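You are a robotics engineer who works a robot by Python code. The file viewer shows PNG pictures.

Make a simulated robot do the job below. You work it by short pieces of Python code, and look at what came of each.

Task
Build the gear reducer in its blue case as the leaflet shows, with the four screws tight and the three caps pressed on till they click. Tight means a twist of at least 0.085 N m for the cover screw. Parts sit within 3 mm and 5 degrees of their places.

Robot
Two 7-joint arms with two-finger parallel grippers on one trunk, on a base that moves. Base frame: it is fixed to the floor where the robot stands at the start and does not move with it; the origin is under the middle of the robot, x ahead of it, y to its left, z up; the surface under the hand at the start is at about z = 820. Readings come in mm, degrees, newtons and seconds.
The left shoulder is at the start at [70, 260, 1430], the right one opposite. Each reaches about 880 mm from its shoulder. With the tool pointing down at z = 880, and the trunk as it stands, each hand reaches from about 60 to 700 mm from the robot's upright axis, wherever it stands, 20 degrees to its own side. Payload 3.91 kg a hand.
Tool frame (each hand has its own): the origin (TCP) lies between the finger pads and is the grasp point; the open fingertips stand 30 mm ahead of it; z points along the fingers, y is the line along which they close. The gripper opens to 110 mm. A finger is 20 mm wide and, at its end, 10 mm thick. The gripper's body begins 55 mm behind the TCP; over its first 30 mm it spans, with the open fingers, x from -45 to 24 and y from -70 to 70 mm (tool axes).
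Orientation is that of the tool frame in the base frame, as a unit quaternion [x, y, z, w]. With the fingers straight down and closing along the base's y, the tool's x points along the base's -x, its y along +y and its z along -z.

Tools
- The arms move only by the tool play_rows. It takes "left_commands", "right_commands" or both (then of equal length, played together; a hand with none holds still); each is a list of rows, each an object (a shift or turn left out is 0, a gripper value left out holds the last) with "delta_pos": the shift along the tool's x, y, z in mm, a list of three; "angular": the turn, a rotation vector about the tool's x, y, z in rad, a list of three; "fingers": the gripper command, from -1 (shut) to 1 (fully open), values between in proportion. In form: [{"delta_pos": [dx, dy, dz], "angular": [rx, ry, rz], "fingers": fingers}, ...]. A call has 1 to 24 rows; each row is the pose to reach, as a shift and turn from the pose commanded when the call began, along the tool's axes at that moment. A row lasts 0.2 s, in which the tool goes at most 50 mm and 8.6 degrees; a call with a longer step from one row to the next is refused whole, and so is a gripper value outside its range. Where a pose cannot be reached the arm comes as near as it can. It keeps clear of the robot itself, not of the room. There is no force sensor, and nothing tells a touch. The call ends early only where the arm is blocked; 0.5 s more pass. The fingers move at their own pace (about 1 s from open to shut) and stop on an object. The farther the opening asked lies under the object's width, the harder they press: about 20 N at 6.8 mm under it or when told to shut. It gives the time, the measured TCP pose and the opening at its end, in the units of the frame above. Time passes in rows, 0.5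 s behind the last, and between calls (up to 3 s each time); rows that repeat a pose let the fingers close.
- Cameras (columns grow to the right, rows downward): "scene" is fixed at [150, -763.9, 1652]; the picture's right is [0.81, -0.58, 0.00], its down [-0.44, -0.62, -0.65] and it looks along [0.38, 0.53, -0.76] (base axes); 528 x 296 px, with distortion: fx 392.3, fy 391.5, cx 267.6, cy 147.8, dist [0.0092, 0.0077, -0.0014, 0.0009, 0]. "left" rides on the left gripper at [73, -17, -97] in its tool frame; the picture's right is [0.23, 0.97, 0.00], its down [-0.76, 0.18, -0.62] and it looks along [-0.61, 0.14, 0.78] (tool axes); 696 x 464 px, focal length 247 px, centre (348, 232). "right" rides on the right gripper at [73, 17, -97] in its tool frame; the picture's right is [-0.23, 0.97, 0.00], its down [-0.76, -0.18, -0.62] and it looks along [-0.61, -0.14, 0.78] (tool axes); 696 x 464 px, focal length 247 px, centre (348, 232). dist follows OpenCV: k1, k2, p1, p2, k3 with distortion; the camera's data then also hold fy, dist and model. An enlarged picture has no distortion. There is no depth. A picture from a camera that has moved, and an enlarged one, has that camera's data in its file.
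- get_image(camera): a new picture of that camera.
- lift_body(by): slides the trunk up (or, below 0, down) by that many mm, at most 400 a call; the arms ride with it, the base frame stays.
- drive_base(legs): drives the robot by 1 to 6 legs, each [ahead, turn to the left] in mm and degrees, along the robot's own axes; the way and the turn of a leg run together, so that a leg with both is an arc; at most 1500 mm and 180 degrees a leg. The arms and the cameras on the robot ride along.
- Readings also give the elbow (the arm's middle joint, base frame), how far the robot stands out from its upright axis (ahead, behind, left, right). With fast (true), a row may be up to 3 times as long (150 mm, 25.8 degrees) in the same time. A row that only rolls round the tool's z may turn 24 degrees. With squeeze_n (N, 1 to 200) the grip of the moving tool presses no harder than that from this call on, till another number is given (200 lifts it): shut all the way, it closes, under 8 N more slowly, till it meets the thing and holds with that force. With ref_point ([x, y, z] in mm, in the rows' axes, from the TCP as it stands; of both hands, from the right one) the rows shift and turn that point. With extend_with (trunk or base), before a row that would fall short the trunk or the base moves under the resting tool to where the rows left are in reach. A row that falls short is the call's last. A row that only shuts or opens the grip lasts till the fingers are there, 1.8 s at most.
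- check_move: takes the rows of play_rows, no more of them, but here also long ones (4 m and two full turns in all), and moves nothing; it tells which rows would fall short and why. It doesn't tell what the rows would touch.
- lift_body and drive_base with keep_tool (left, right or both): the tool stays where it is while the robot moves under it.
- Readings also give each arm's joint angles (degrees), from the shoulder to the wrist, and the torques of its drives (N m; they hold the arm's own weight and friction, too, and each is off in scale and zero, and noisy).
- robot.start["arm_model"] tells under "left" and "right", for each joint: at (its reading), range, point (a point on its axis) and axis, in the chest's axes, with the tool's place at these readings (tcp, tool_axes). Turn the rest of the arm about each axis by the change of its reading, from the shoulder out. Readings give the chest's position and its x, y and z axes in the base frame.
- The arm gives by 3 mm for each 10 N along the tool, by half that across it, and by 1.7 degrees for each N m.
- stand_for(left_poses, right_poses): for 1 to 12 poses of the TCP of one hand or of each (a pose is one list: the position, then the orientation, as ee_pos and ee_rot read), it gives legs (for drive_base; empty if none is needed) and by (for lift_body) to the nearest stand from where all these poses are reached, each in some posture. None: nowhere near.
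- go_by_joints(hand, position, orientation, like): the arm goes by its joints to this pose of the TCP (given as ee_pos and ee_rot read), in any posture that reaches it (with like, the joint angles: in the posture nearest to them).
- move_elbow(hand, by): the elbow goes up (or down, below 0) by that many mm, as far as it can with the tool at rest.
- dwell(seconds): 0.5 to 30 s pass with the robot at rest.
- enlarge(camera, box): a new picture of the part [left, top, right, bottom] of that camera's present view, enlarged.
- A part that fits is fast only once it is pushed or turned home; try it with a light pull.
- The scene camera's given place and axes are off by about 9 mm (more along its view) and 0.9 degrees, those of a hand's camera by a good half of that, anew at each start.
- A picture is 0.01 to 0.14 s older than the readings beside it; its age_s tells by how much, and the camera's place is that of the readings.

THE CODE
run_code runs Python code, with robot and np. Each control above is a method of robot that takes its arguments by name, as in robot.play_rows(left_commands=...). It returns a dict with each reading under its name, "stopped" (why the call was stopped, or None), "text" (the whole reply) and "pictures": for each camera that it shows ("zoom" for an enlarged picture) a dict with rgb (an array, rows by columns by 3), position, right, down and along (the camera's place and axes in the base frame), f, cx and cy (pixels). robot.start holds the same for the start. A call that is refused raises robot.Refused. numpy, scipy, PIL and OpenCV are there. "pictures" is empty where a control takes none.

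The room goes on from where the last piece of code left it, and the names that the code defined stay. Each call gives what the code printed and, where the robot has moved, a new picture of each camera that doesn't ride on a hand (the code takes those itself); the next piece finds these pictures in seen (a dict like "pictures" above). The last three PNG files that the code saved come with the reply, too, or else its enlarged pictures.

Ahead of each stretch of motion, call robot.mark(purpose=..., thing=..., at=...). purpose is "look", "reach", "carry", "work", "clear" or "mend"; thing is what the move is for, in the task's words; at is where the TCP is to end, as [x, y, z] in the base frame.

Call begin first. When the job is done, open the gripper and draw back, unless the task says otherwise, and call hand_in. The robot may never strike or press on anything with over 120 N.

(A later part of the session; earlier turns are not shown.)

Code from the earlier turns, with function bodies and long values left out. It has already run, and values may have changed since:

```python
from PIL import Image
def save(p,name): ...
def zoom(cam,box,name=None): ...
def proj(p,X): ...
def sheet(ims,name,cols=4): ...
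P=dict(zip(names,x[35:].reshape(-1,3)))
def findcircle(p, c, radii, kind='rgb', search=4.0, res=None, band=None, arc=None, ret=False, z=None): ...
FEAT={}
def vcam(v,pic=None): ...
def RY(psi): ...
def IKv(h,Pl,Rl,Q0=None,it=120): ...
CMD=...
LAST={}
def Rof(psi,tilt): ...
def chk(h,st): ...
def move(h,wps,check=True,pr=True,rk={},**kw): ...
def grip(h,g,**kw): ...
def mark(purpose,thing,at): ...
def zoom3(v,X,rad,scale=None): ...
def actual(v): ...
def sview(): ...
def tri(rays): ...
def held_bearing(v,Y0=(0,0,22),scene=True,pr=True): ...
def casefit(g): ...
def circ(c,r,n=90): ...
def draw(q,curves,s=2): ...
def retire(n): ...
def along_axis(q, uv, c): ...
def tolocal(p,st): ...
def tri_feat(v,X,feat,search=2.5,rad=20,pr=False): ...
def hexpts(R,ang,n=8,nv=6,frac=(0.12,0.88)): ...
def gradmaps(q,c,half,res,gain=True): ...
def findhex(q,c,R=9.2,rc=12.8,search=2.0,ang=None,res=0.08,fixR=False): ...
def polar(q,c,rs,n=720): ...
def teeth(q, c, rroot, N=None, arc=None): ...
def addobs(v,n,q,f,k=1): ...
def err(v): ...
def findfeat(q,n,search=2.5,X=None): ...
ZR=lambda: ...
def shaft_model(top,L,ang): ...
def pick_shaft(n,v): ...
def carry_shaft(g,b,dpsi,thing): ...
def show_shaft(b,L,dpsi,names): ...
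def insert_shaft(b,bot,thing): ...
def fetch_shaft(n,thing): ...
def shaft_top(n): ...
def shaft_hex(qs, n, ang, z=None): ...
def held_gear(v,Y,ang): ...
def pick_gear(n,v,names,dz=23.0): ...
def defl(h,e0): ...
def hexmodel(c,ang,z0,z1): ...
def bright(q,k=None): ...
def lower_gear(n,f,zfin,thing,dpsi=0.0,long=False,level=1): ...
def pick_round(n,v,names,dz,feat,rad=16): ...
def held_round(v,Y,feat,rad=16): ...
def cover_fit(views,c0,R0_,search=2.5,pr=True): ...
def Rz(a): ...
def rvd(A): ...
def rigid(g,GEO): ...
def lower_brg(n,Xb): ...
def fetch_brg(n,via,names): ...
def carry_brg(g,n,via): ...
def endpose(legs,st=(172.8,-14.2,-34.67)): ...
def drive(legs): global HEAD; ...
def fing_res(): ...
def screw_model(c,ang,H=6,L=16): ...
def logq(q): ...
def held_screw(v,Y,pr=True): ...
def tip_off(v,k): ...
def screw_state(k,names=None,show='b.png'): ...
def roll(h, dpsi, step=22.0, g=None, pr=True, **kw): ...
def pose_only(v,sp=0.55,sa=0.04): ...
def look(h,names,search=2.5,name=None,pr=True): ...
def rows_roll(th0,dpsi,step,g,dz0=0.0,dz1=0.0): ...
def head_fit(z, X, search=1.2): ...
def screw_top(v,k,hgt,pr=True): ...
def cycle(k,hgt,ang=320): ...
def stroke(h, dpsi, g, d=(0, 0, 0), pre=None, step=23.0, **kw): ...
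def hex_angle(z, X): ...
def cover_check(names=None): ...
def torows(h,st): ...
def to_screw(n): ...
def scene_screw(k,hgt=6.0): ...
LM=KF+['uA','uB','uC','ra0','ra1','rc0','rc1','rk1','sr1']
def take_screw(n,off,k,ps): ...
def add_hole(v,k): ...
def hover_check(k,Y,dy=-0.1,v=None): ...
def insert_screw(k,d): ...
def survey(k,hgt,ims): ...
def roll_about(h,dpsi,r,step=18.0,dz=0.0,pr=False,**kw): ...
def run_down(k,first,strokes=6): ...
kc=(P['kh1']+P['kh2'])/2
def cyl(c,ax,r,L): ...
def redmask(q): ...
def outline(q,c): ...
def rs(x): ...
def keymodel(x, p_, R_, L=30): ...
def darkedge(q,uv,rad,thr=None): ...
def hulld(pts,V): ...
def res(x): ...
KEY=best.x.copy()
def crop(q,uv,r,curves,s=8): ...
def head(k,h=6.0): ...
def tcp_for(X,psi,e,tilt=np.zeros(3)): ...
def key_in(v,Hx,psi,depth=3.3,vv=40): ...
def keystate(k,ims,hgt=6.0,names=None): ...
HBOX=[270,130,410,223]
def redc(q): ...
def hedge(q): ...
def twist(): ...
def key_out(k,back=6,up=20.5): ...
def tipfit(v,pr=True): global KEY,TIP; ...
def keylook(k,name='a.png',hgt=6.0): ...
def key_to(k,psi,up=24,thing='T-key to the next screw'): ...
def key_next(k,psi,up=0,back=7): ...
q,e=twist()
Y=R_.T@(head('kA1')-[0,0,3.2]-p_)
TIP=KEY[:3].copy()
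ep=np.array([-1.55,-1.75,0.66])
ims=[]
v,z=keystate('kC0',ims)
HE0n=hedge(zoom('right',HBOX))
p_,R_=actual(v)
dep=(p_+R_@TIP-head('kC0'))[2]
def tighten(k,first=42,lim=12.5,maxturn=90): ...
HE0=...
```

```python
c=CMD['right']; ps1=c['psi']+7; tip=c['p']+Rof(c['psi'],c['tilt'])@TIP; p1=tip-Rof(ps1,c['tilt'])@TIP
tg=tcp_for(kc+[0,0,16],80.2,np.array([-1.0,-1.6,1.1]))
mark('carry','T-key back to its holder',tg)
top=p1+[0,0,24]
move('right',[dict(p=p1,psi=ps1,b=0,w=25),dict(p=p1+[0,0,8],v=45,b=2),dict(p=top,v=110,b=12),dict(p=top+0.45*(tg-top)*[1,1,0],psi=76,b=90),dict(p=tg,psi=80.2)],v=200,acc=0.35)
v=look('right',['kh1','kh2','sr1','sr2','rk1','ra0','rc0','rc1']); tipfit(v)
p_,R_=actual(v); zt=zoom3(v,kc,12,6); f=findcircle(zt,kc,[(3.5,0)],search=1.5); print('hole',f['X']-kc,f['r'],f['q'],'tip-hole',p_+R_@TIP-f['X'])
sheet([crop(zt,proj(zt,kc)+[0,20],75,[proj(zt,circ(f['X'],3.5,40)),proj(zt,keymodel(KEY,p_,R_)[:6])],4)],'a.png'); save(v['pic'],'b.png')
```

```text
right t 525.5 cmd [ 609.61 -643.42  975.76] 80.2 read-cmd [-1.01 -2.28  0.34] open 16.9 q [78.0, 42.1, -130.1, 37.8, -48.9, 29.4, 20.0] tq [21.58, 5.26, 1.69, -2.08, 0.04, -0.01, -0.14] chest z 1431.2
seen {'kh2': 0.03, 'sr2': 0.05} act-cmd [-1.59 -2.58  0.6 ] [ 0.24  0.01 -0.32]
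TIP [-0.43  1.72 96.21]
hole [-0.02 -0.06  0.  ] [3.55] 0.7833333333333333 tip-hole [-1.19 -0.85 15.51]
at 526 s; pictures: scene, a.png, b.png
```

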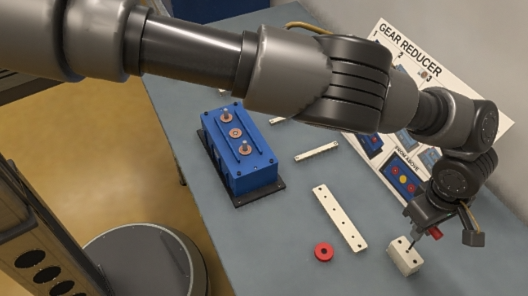

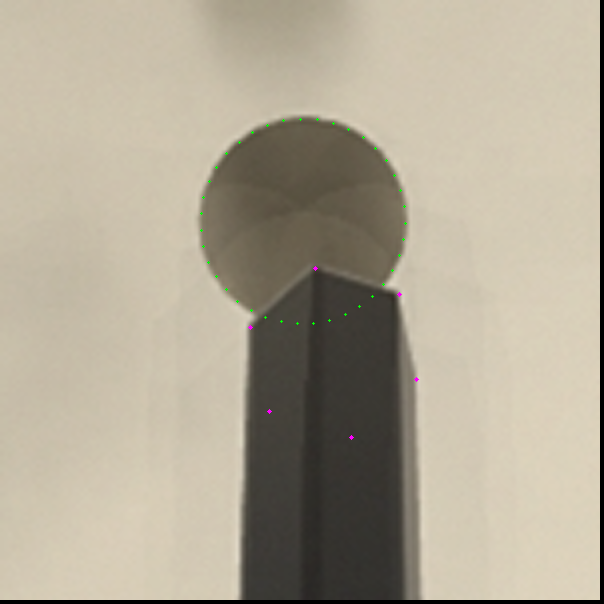

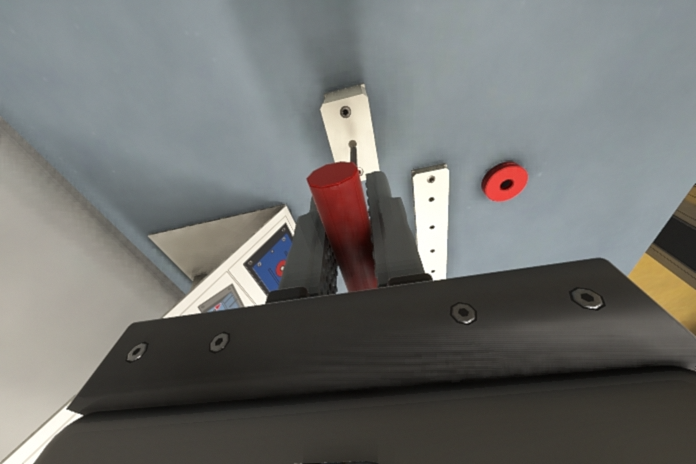

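```python
vH=v
c=CMD['right']['p'].copy(); t1=c+[1.05,0.65,-19]
mark('carry','T-key into its holder',t1-[0,0,35.5])
move('right',[dict(p=t1+[0,0,8],b=3),dict(p=t1,v=25)],v=45)
v=look('right',['kh1','kh2','sr1','sr2']); p_,R_=actual(v); d=p_+R_@TIP-kc; print('tip-hole',d, hedge(zoom('right',HBOX)))
zt=zoom3(v,kc,12,6); sheet([crop(zt,proj(zt,kc)+[0,20],75,[proj(zt,circ(kc,3.5,40)),proj(zt,keymodel(KEY,p_,R_)[:6])],4)],'a.png')
```

```text
right t 526.9 cmd [ 610.66 -642.77  956.76] 80.2 read-cmd [-2.06 -1.73  0.14] open 16.9 q [74.6, 39.9, -130.7, 33.0, -46.7, 31.8, 20.3] tq [22.71, 6.57, 1.34, -2.45, -0.04, -0.01, -0.23] chest z 1431.2
seen {'kh2': 0.03, 'sr2': 0.04} act-cmd [-2.3  -2.65  0.67] [ 0.16  0.01 -0.32]
tip-hole [-0.86 -0.46 -3.43] [206.25 468.33 163.58]
at 527 s; pictures: scene, a.png
```

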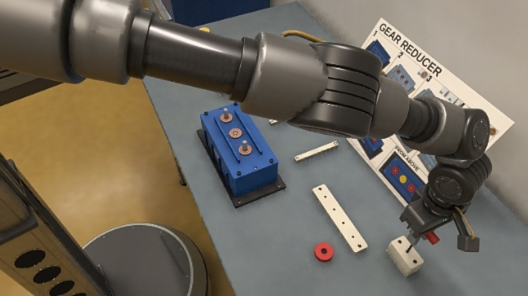

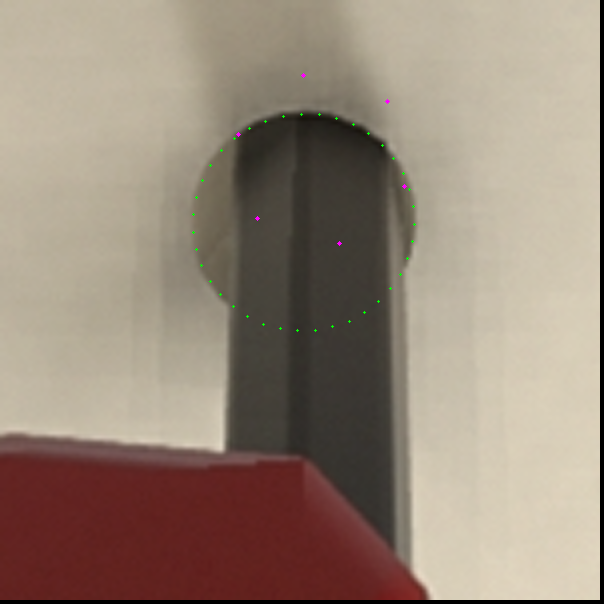

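```python
c=CMD['right']['p'].copy()
move('right',[dict(p=c+[0.3,0.3,-36])],v=55)
v=look('right',['kh1','kh2','sr1','sr2']); p_,R_=actual(v); d=p_+R_@TIP-kc; print('tip-hole',d, hedge(zoom('right',HBOX)))
mark('clear','T-key',CMD['right']['p'])
grip('right',34)
v=look('right',['kh1','kh2','sr1','sr2']); save(v['pic'],'b.png')
X=np.array([477.1,-531.3,832.5]); z=zoom3(v,X,28); f=findcircle(z,X,[(6.5,0)],kind='red',search=4,ret=True); print(f['X'],f['r'],f['q'])
Image.fromarray(draw(z,[circ(f['X'],6.5,30),circ(f['X'],21),circ(f['X']-[0,0,12],21)],1)).save('a.png')
```

```text
right t 528.5 cmd [ 610.96 -642.47  920.76] 80.2 read-cmd [-2.36 -3.33  1.14] open 16.9 q [67.0, 33.8, -136.5, 19.6, -39.3, 41.5, 24.7] tq [22.3, 6.74, -0.17, -3.17, 0.03, -0.02, -0.22] chest z 1431.2
seen {'kh2': 0.03, 'sr2': 0.06} act-cmd [-2.22 -2.46  1.61] [ 0.11  0.04 -0.31]
tip-hole [ -0.53  -0.06 -38.49] [206.42 473.83 162.67]
right t 529.0 cmd [ 610.96 -642.47  920.76] 80.2 read-cmd [-2.16 -3.03  0.84] open 33.7 q [66.8, 33.6, -136.7, 19.4, -39.1, 41.8, 24.9] tq [21.98, 7.42, 0.16, -2.58, -0.01, -0.11, -0.28] chest z 1431.2
seen {'kh2': 0.03, 'sr2': 0.05} act-cmd [-2.  -2.2  1.3] [ 0.14  0.04 -0.29]
[ 477.6  -530.88  832.5 ] [6.4] 1.0
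at 529 s; pictures: scene, b.png, a.png
```

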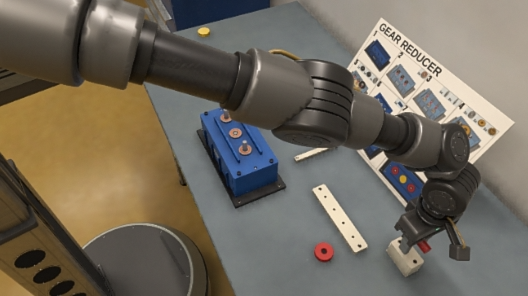

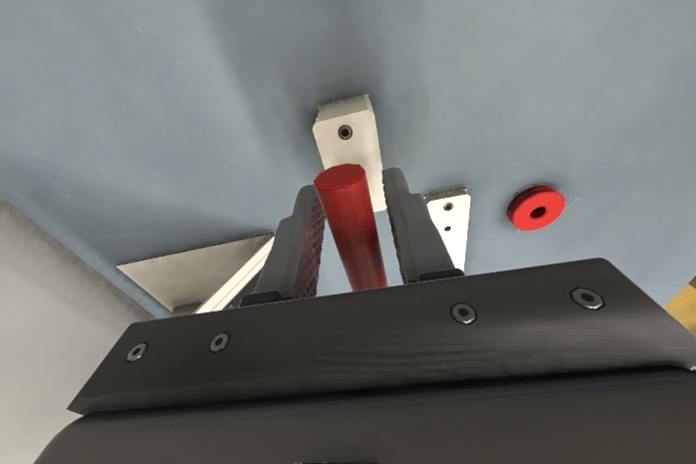

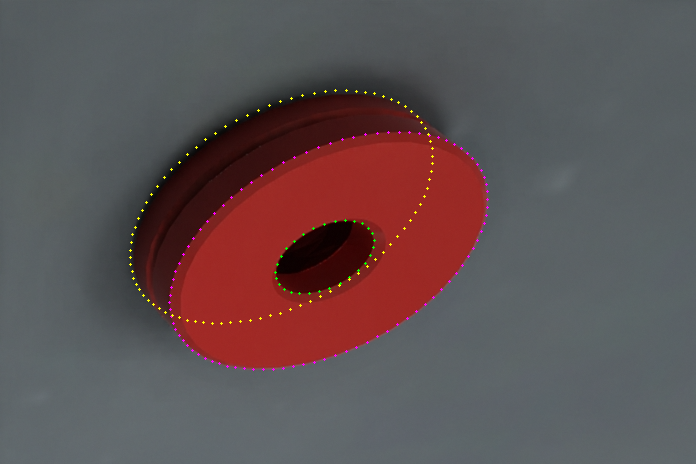

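```python
vR2=v; fR2=f; zR2=z
c=CMD['right']['p'].copy(); P['r2']=np.array([477.5,-530.9,832.5])
tg=P['r2']+[1.3,1.6,0]; tg[2]=880
mark('reach','red cap',tg)
move('right',[dict(p=c+[0,0,68],v=150,b=10),dict(p=np.r_[c[:2]+0.45*(tg-c)[:2],c[2]+68],psi=100,g=62,b=50),dict(p=tg,psi=128)],v=200)
v=look('right',['kh1','kh2','sr1','sr2','rk1','ra0','rc0','rc1','kCm']); save(v['pic'],'b.png')
z=zoom3(v,P['r2'],28); f=findcircle(z,P['r2'],[(6.5,0)],kind='red',search=4,ret=True); print(f['X'],f['r'],f['q'])
Image.fromarray(draw(z,[circ(f['X'],6.5,30),circ(f['X'],21),circ(f['X']-[0,0,12],21)],1)).save('a.png')
```

```text
right t 531.7 cmd [ 478.8 -529.3  880. ] 128.0 read-cmd [-2.4 -1.6  0.4] open 61.8 q [69.6, 54.0, -124.0, 81.7, -38.7, -5.4, -9.2] tq [16.33, 7.95, 2.7, 0.44, 0.1, 0.0, -0.22] chest z 1431.0
seen {'sr2': 0.0} act-cmd [-2.19 -1.33  0.75] [-0.16  0.11 -0.02]
[ 477.6  -530.92  832.5 ] [6.44] 0.95
at 532 s; pictures: scene, b.png, a.png
```

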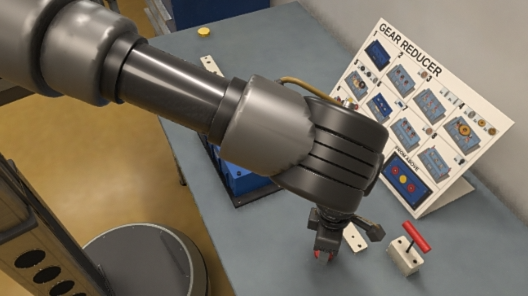

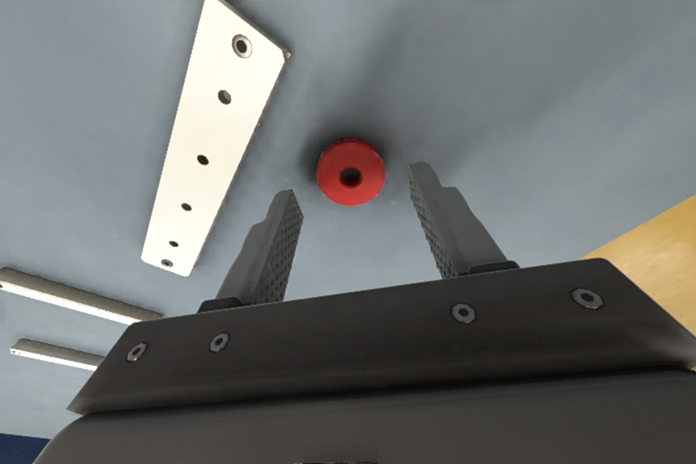

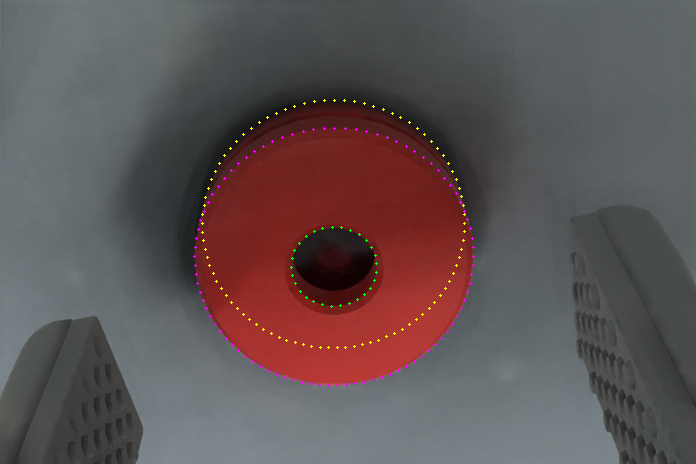

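```python
P['r2']=f['X'].copy()
g=np.r_[P['r2'][:2],852.2]-0.5*(err(v)+np.array([-1.6,-1.6,0.9]))
move('right',[dict(p=g,g=56)],v=70)
grip('right',0)
v=look('right',['sr1','sr2','kh1','kh2']); p_,R_=actual(v); save(v['pic'],'b.png')
CAPF=dict(radii=[(6.45,0)],kind='red')
z=zoom3(v,P['r2'],28); f=findcircle(z,P['r2'],search=3,ret=True,**CAPF); Yc=R_.T@(f['X']-p_); print(f['X'],f['r'],f['q'],'in tool',Yc)
Image.fromarray(draw(z,[circ(f['X'],6.5,30),circ(f['X'],21),circ(f['X']-[0,0,12],21)],1)).save('a.png')
```

```text
right t 533.1 cmd [ 479.5  -529.45  851.38] 128.0 read-cmd [-1.   -1.25 -0.28] open 55.6 q [65.5, 51.2, -123.6, 76.0, -35.7, -3.8, -10.3] tq [16.63, 7.97, 2.1, -0.1, 0.03, -0.12, -0.21] chest z 1431.0
right t 533.6 cmd [ 479.5  -529.45  851.38] 128.0 read-cmd [-0.6  -1.15 -0.38] open 41.1 q [65.4, 51.1, -123.6, 75.9, -35.6, -3.8, -10.3] tq [16.74, 7.67, 2.02, 0.12, 0.11, 0.03, -0.26] chest z 1431.0
seen {'sr2': 0.01} act-cmd [-1.53 -1.57 -0.37] [-0.01  0.12 -0.06]
[ 478.11 -531.19  832.5 ] [6.39] 0.6083333333333333 in tool [ 0.25 -0.04 18.51]
at 534 s; pictures: scene, b.png, a.png
```

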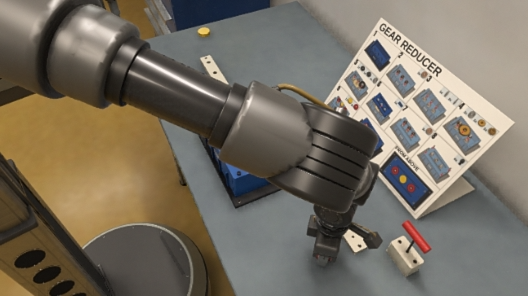

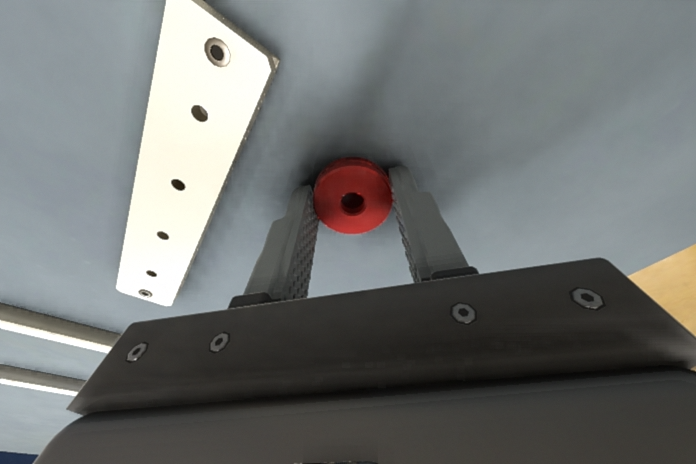

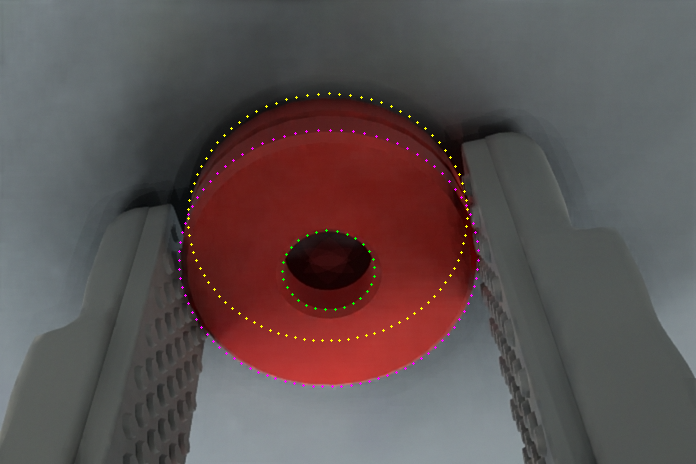

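```python
Yc=np.array([-0.32,0.0,19.4]); uv0=f['uv']; zc0=zoom('right',[300,145,405,245])
PSR=170.2; eC=np.array([-1.2,-1.4,0.7])
AX=np.r_[P['uC'][:2],0]
tg=np.r_[(AX-RY(PSR)@Yc-eC)[:2],980]
c=CMD['right']['p'].copy()
mark('carry','red cap',np.r_[tg[:2],942])
move('right',[dict(p=c+[0,0,18],v=110,b=10),dict(p=np.r_[c[:2]+0.55*(tg-c)[:2],988],psi=153,b=60),dict(p=tg,psi=PSR)],v=200)
v=look('right',[n for n in LM if n!='uC'],name='c.png'); p_,R_=actual(v); save(v['pic'],'b.png')
X=p_+R_@Yc; z=zoom3(v,X,28); f=findcircle(z,X,search=2,ret=True,**CAPF); print(f['X'],f['r'],f['q'],'in tool',R_.T@(f['X']-p_),'cap-axis',f['X']-AX)
Image.fromarray(draw(z,[circ(X,6.45,30),circ(X,21),circ(X-[0,0,12],21)],1)).save('a.png')
```

```text
right t 536.8 cmd [ 465.25 -242.01  980.  ] 170.2 read-cmd [-0.45 -1.59  0.1 ] open 41.1 q [81.2, 26.6, -120.2, 111.7, -60.4, -19.5, 1.6] tq [20.66, 2.04, 3.31, 2.36, 0.1, 0.04, -0.27] chest z 1431.1
seen {'kAm': 0.01, 'kCm': 0.02, 'uA': 0.01, 'uB': 0.03, 'rk1': 0.03} act-cmd [-1.1  -2.2   0.56] [-0.04  0.04  0.07]
[ 463.8  -244.04  961.16] [6.44] 0.8833333333333333 in tool [-0.36 -0.12 19.4 ] cap-axis [  0.06  -0.68 961.16]
at 537 s; pictures: scene, c.png, b.png, a.png
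```

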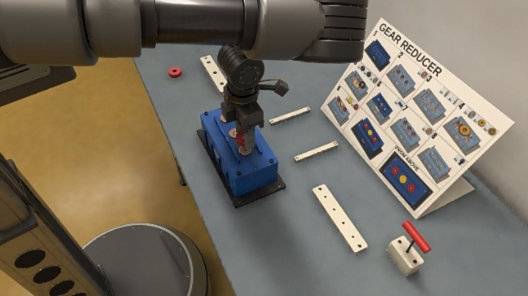

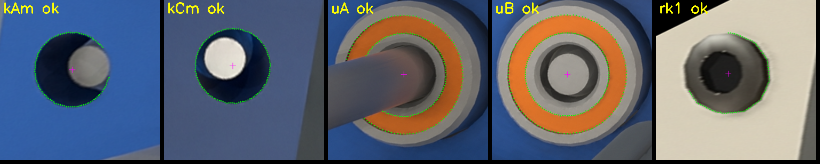

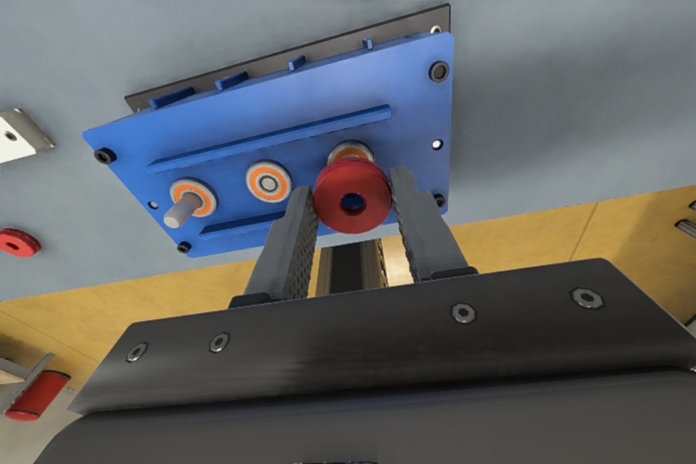

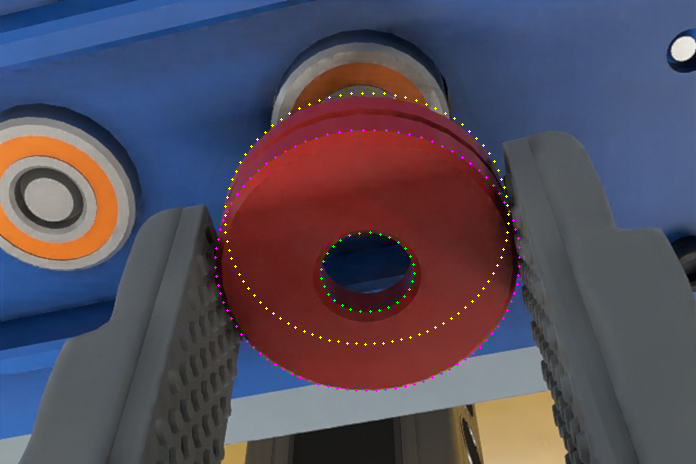

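```python
Yc=np.array([-0.34,-0.08,19.4])
def capfit(v,name='a.png',feat=None):
    p_,R_=actual(v); X=p_+R_@Yc; z=zoom3(v,X,28)
    d=X-z['position']; a0=np.degrees(np.arctan2(d[1],d[0]))
    f=findcircle(z,X,[(21,0)],kind='rgb',search=3,ret=True,arc=(a0-55,a0+55))
    Image.fromarray(draw(z,[circ(X,6.45,30),circ(X,21),circ(X-[0,0,12],21)],1)).save(name)
    return z,f
z_ref,f=capfit(v); print(f['X'],f['r'],f['q'])
c=CMD['right']['p'].copy(); t1=np.r_[c[:2]+[-0.05,0.45],947.3]
move('right',[dict(p=np.r_[t1[:2],974],b=2),dict(p=t1)],v=45)
v=look('right',[n for n in LM if n!='uC']); p_,R_=actual(v); save(v['pic'],'b.png'); print('cap-axis',p_+R_@Yc-AX)
z,f=capfit(v)
```

```text
[ 464.03 -244.14  961.16] [21.] 0.918918918918919
right t 538.3 cmd [ 465.2  -241.56  947.3 ] 170.2 read-cmd [-0.6  -2.14  2.2 ] open 41.1 q [77.6, 25.4, -122.1, 106.8, -56.6, -21.0, -2.2] tq [19.64, 1.26, 3.22, 1.71, 0.04, -0.12, -0.26] chest z 1432.8
seen {'kAm': 0.02, 'kCm': 0.02, 'uA': 0.03, 'uB': 0.02} act-cmd [-1.13 -2.01  0.86] [-0.05  0.03  0.07]
cap-axis [  0.    -0.1  928.76]
at 538 s; pictures: scene, b.png, a.png
```

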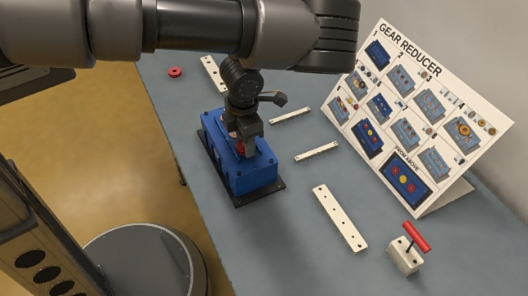

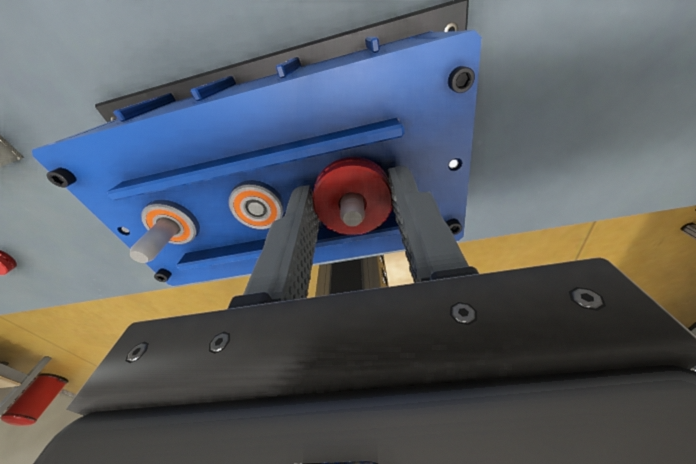

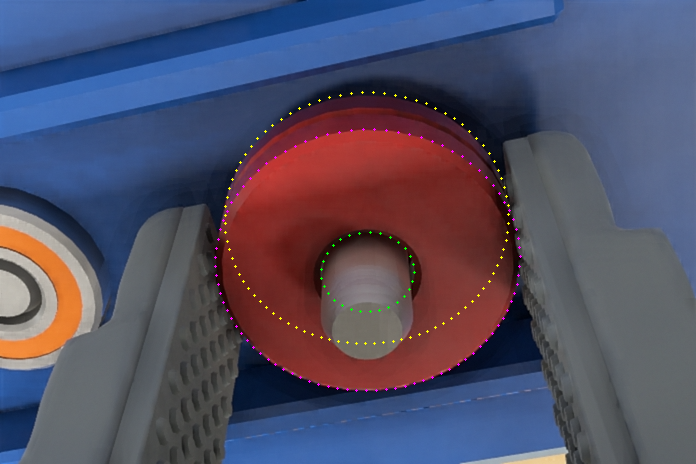

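```python
def capstate(name='a.png',h='right',skip=('uC',),ax=None):
    v=look(h,[n for n in LM if n not in skip],pr=False); p_,R_=actual(v); z,f=capfit(v,name)
    X=p_+R_@Yc
    zz,m=along_axis(z,f['uv'],AX) if f is not None else (np.nan,0)
    print('cmd z %.2f'%CMD[h]['p'][2],'act-cmd',err(v),rvd(R_@v['cR'].T),'| cap edge by hand %.2f'%(X[2]-909.45),'by picture %.2f'%(zz-909.45),m,'r',f['r'],'q %.2f'%f['q'],'open',LAST[h+'_opening'],list(v['obs']))
    return v
mark('work','red cap: press home',np.r_[t1[:2],940])
move('right',[dict(p=np.r_[t1[:2],937.0])],v=20)
v=capstate(); save(v['pic'],'b.png')
```

```text
right t 539.4 cmd [ 465.2  -241.56  937.  ] 170.2 read-cmd [-0.7  -1.64  4.3 ] open 41.1 q [76.8, 25.3, -122.1, 105.7, -56.0, -21.4, -3.1] tq [15.33, 1.16, 2.82, 1.44, 0.28, -0.01, -0.3] chest z 1431.8
cmd z 937.00 act-cmd [-1.39 -2.11  4.78] [-0.15 -0.06  0.09] | cap edge by hand 12.93 by picture 12.89 [-0.1  -0.26] r [21.07] q 1.00 open 41.1 ['kAm', 'kCm', 'uA', 'uB']
at 539 s; pictures: scene, a.png, b.png
```

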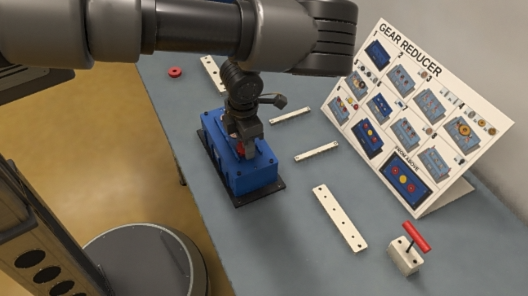

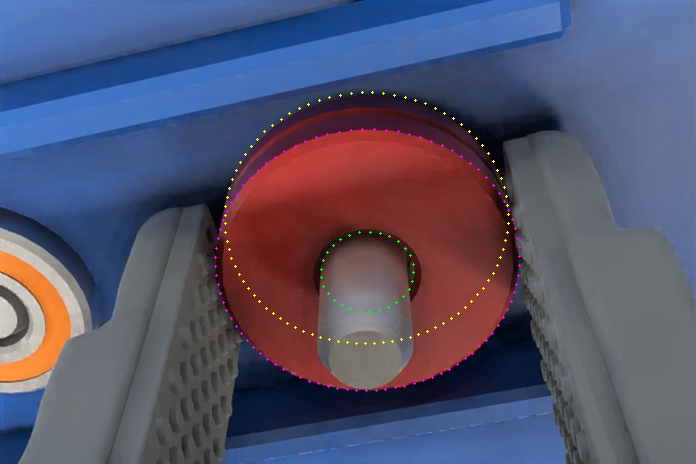

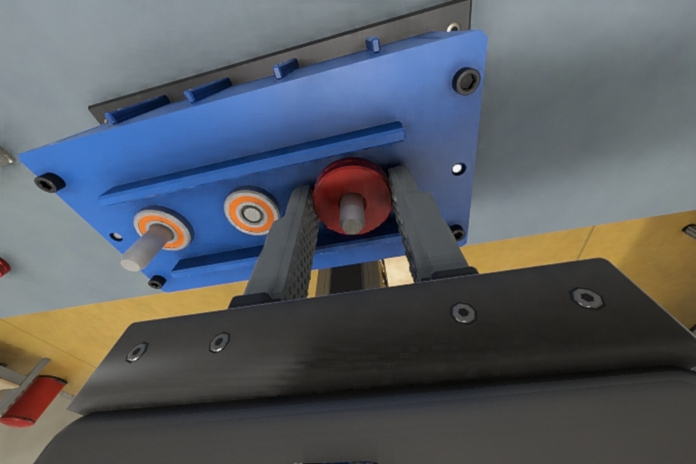

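```python
move('right',[dict(p=np.r_[t1[:2],931.5])],v=20)
v=capstate(); save(v['pic'],'b.png')
```

```text
right t 540.3 cmd [ 465.2  -241.56  931.5 ] 170.2 read-cmd [-0.7  -2.54  7.  ] open 41.5 q [76.4, 25.3, -122.1, 105.3, -55.8, -21.5, -3.5] tq [12.2, -0.23, 1.83, 1.38, 0.6, 0.16, -0.27] chest z 1431.7
cmd z 931.50 act-cmd [-1.2  -2.4   7.85] [-0.08 -0.14  0.1 ] | cap edge by hand 10.50 by picture 11.52 [-0.15 -0.4 ] r [21.2] q 0.81 open 41.5 ['kAm', 'kCm', 'uA', 'uB']
at 540 s; pictures: scene, a.png, b.png
```

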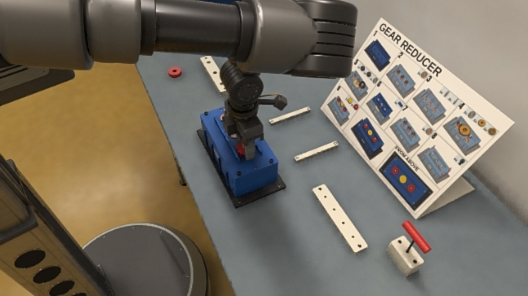

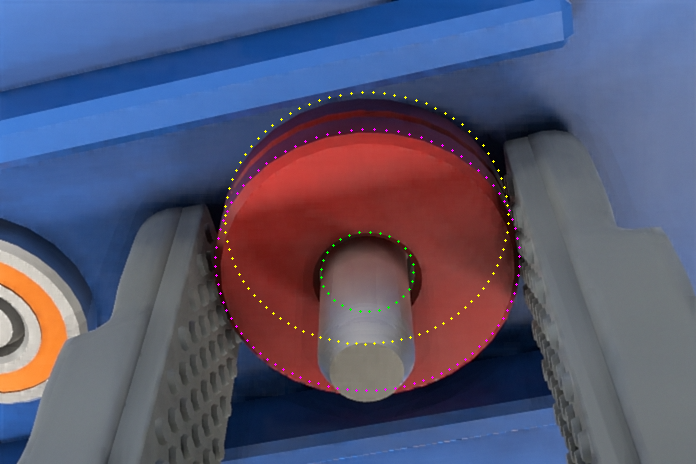

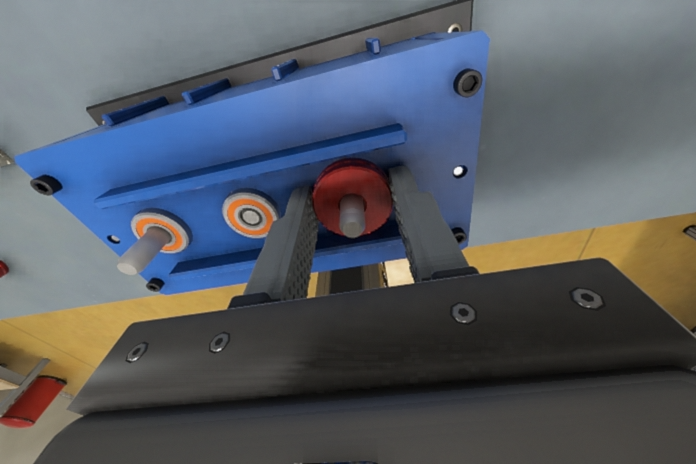

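```python
X=np.r_[AX[:2],909.45+11.5]
z=zoom3(v,X+[14,-2,-8],12,6)
im1=draw(logq(z),[circ(X,21,60),circ(np.r_[AX[:2],909.45],21,60)],1)
sv=sview(); z2=zoom3(sv,X,30,6)
im2=draw(bright(z2),[circ(X,21,40),circ(np.r_[AX[:2],909.45],21,40)],1)
sheet([im1,im2],'a.png',2)
Image.fromarray(draw(logq(zR2),[circ(fR2['X'],21,60),circ(fR2['X']-[0,0,11.5],21,60)],2)).save('b.png')
```

```text
at 540 s; pictures: a.png, b.png
```

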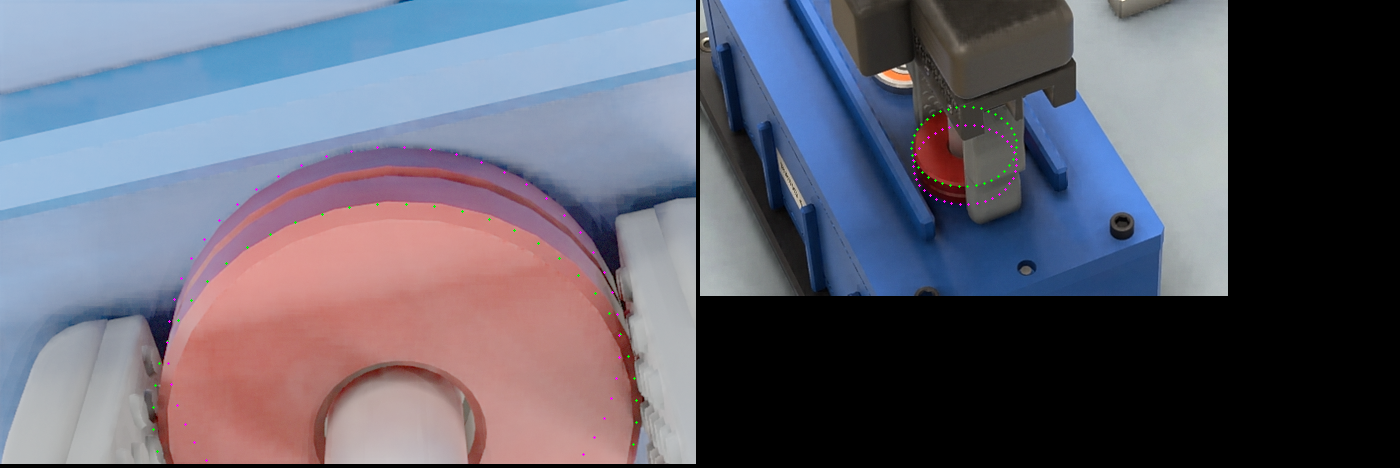

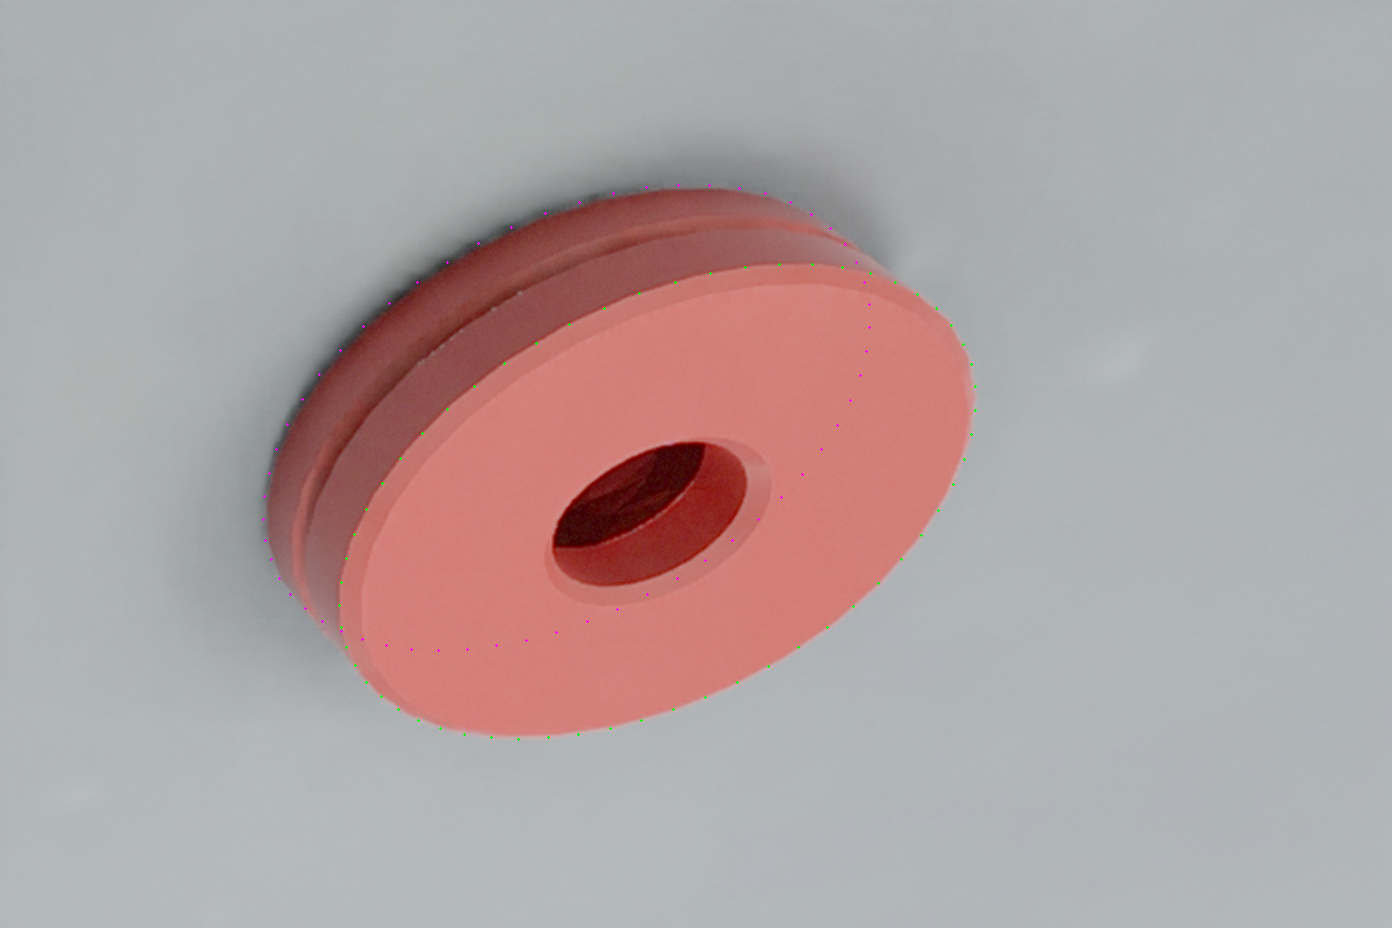

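```python
mark('work','red cap: light pull to check the click',np.r_[t1[:2],941.6])
move('right',[dict(p=np.r_[t1[:2],941.6])],v=25)
v=capstate(); save(v['pic'],'b.png')
```

```text
right t 541.5 cmd [ 465.2  -241.56  941.6 ] 170.2 read-cmd [-0.7  -2.54 -3.1 ] open 41.3 q [76.5, 25.3, -122.0, 105.8, -56.0, -21.8, -3.1] tq [21.68, 2.04, 4.46, 2.96, 0.13, 0.39, -0.3] chest z 1433.1
cmd z 941.60 act-cmd [-1.17 -2.42 -2.22] [-0.05 -0.08  0.11] | cap edge by hand 10.53 by picture 11.50 [-0.15 -0.39] r [21.21] q 0.78 open 41.3 ['kAm', 'kCm', 'uA', 'uB']
at 542 s; pictures: scene, a.png, b.png
```

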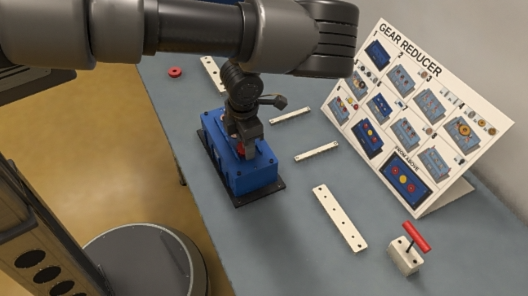

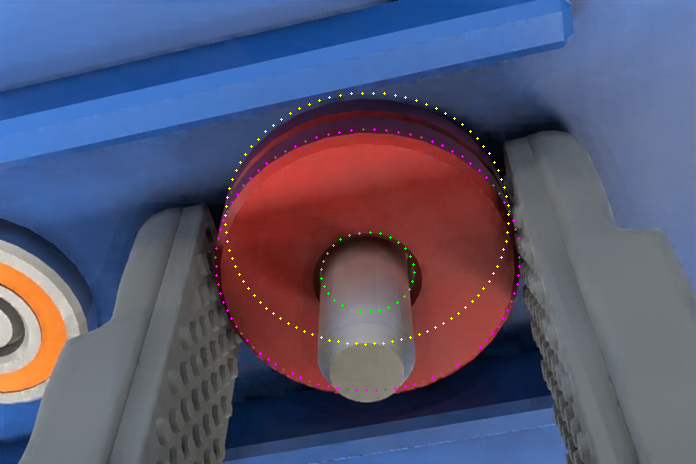

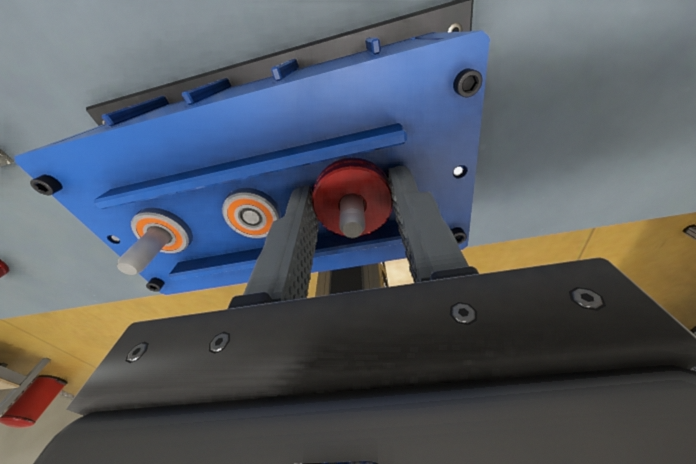

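```python
FEAT['uC']=None; CAPC=np.r_[AX[:2],920.95]
c=CMD['right']['p'].copy(); park=np.array([420,-440,1040.])
mark('clear','red cap',park)
grip('right',54,pr=False)
move('right',[dict(p=c+[0,0,52],v=130,b=12),dict(p=park,psi=160)],v=220)
v=look('right',LM); z=zoom3(v,CAPC,30)
if z is not None:
    d=CAPC-z['position']; a0=np.degrees(np.arctan2(d[1],d[0]))
    f=findcircle(z,CAPC,[(21,0)],kind='rgb',search=2,ret=True,arc=(a0-70,a0+70)); print(f['X']-CAPC,f['r'],f['q'])
    Image.fromarray(draw(logq(z),[circ(CAPC,21),circ(np.r_[CAPC[:2],909.45],21)],2)).save('a.png')
save(v['pic'],'b.png')
```

```text
right t 544.6 cmd [ 420. -440. 1040.] 160.0 read-cmd [-2.1 -1.   0.1] open 54.3 q [89.7, 63.0, -121.4, 123.5, -62.6, -17.0, -13.7] tq [14.65, 0.75, 3.63, 1.3, -0.07, -0.08, -0.23] chest z 1431.4
seen {'kCm': 0.02, 'uA': 0.04, 'uB': 0.03, 'ra0': 0.03, 'rc0': 0.04} act-cmd [-3.29 -1.51  0.99] [ 0.21 -0.1  -0.08]
[0.15 0.51 0.  ] [20.75] 0.723404255319149
at 545 s; pictures: scene, a.png, b.png
```

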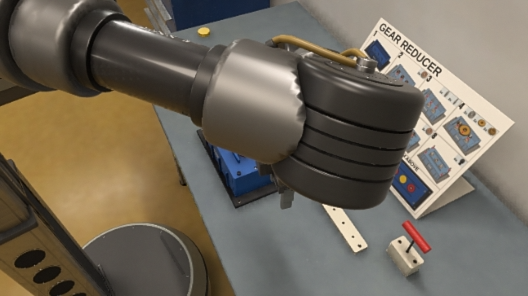

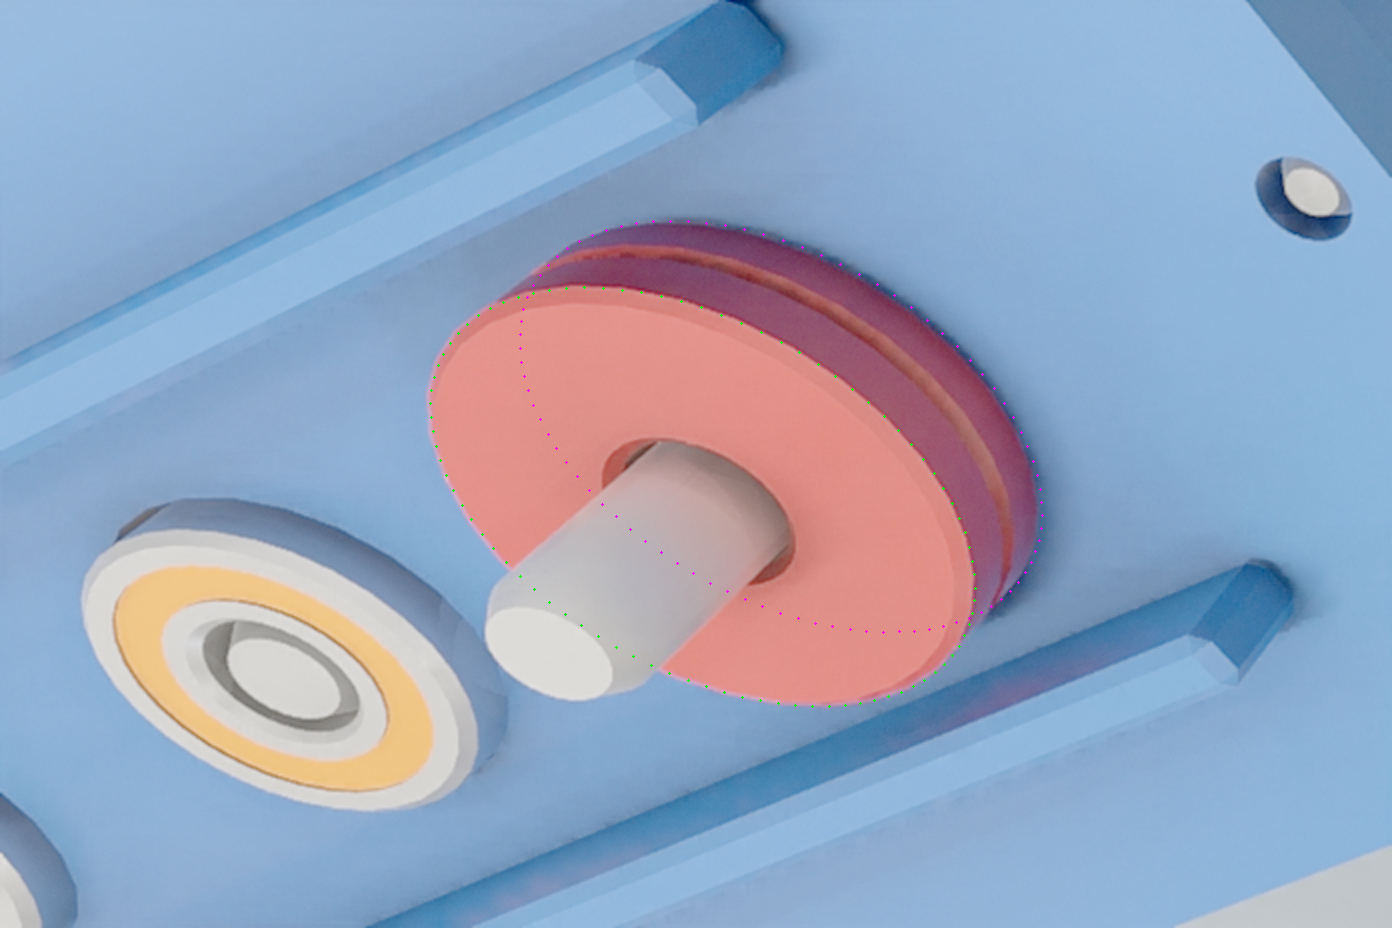

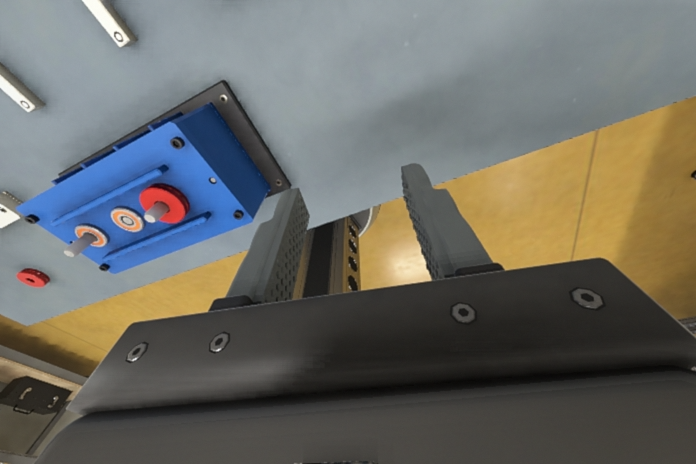

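```python
print({k:LAST[k] for k in LAST if k not in('text',)})
bx,by,bh=LAST['robot x, y, heading']; B0=np.array([bx,by,0.])
for dh in (-14,-17,-20):
    tr=lambda p: B0+Rz(-dh)@(np.array(p,float)-B0)
    out=[]
    for nm,wps in [('A',[(497,219,880,-172),(497,219,852,-172),(490,0,985,-185),(484.3,-125.2,982,-189.8),(484.3,-125.2,930,-189.8)]),('B',[(686,359,880,-165),(686,359,852,-165),(560,0,1000,-180),(473.9,-184.5,990,-189.8),(473.9,-184.5,930,-189.8)])]:
        st=[(np.r_[tr(w[:3]),w[3]-dh,0,0,0],60) for w in wps]
        out.append(nm+': '+chk('left',st)[:300])
        Pl=np.array([tr(w[:3])-np.array(LAST['chest position'] if 'chest position' in LAST else [bx,by,1431]) for w in wps]); Rl=np.array([RY(w[3]-dh) for w in wps])
        Q,e,mg=IKv('left',Pl,Rl,Q0=np.tile(LAST['left_joint angles'],(len(wps),1))); out.append(str((e.round(1),mg.round(0),Q[-1].round(0))))
    print(dh,*out,sep='\n  ')
```

```text
{'stopped': None, 'time_s': 544.6, 'left_ee_pos': [387.7, 356.9, 1011.1], 'left_ee_rot': [0.977, 0.213, 0.001, -0.001], 'left_opening': 42.1, 'left_joint angles': [82.4, 64.5, -120.5, 124.9, -59.8, -23.2, -10.2], 'left_joint torques': [10.32, 2.89, 5.32, 4.06, 0.02, -0.14, -0.05], 'left_elbow': [316.8, 546.7, 1392.7], 'right_ee_pos': [417.9, -441.0, 1040.1], 'right_ee_rot': [0.985, -0.175, 0.001, -0.002], 'right_opening': 54.3, 'right_joint angles': [89.7, 63.0, -121.4, 123.5, -62.6, -17.0, -13.7], 'right_joint torques': [14.65, 0.75, 3.63, 1.3, -0.07, -0.08, -0.23], 'right_elbow': [321.7, -628.6, 1413.6], "right joints allow a turn about the tool's z of": [180.0, -160.0], 'trunk travel left (down, up)': [-942.0, -2.0], 'robot x, y, heading': [56.5, -42.0, -0.2], 'stands out': [450.0, 284.0, 668.0, 662.0], 'chest position': [57.1, -41.2, 1431.4], 'chest axes': [[1.0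, -0.0036, -0.0002], [0.0036, 1.0, -0.0003], [0.0002, 0.0003, 1.0]]}
-14
  A: every row is in reach
  (array([0., 0., 0., 0., 0.]), array([28., 31., 19., 19., 20.]), array([  72.,   -0., -114.,   82.,  -64.,  -15.,   -3.]))
  B: every row is in reach
  (array([0., 0., 0., 0., 0.]), array([28., 28., 20., 14., 14.]), array([  70.,   -9., -111.,   71.,  -67.,  -13.,   -5.]))
-17
  A: every row is in reach
  (array([0., 0., 0., 0., 0.]), array([30., 32., 19., 20., 20.]), array([  72.,    3., -114.,   86.,  -64.,  -16.,   -0.]))
  B: every row is in reach
  (array([0., 0., 0., 0., 0.]), array([30., 31., 20., 18., 17.]), array([  71.,   -6., -112.,   75.,  -65.,  -13.,   -1.]))
-20
  A: every row is in reach
  (array([0., 0., 0., 0., 0.]), array([31., 34., 19., 20., 20.]), array([  72.,    7., -114.,   89.,  -64.,  -18.,    2.]))
  B: every row is in reach
  (array([0., 0., 0., 0., 0.]), array([31., 32., 20., 19., 19.]), array([  71.,   -2., -113.,   79.,  -65.,  -14.,    2.]))
at 545 s; pictures: scene
```

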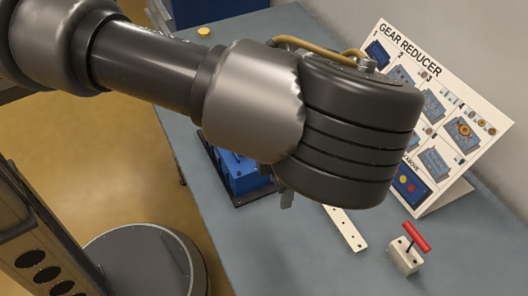

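```python
q=vcam(v); L=np.array([[150,-764,zz] for zz in range(0,1100,50)],float)
ok=(L-q['position'])@q['along']>20
arc_=np.array([[56.5+700*np.cos(a),-42+700*np.sin(a),0] for a in np.radians(np.arange(-110,-50,3))])
Image.fromarray(draw(q,[L[ok],arc_],2)).save('a.png')
```

```text
at 545 s; pictures: a.png
```

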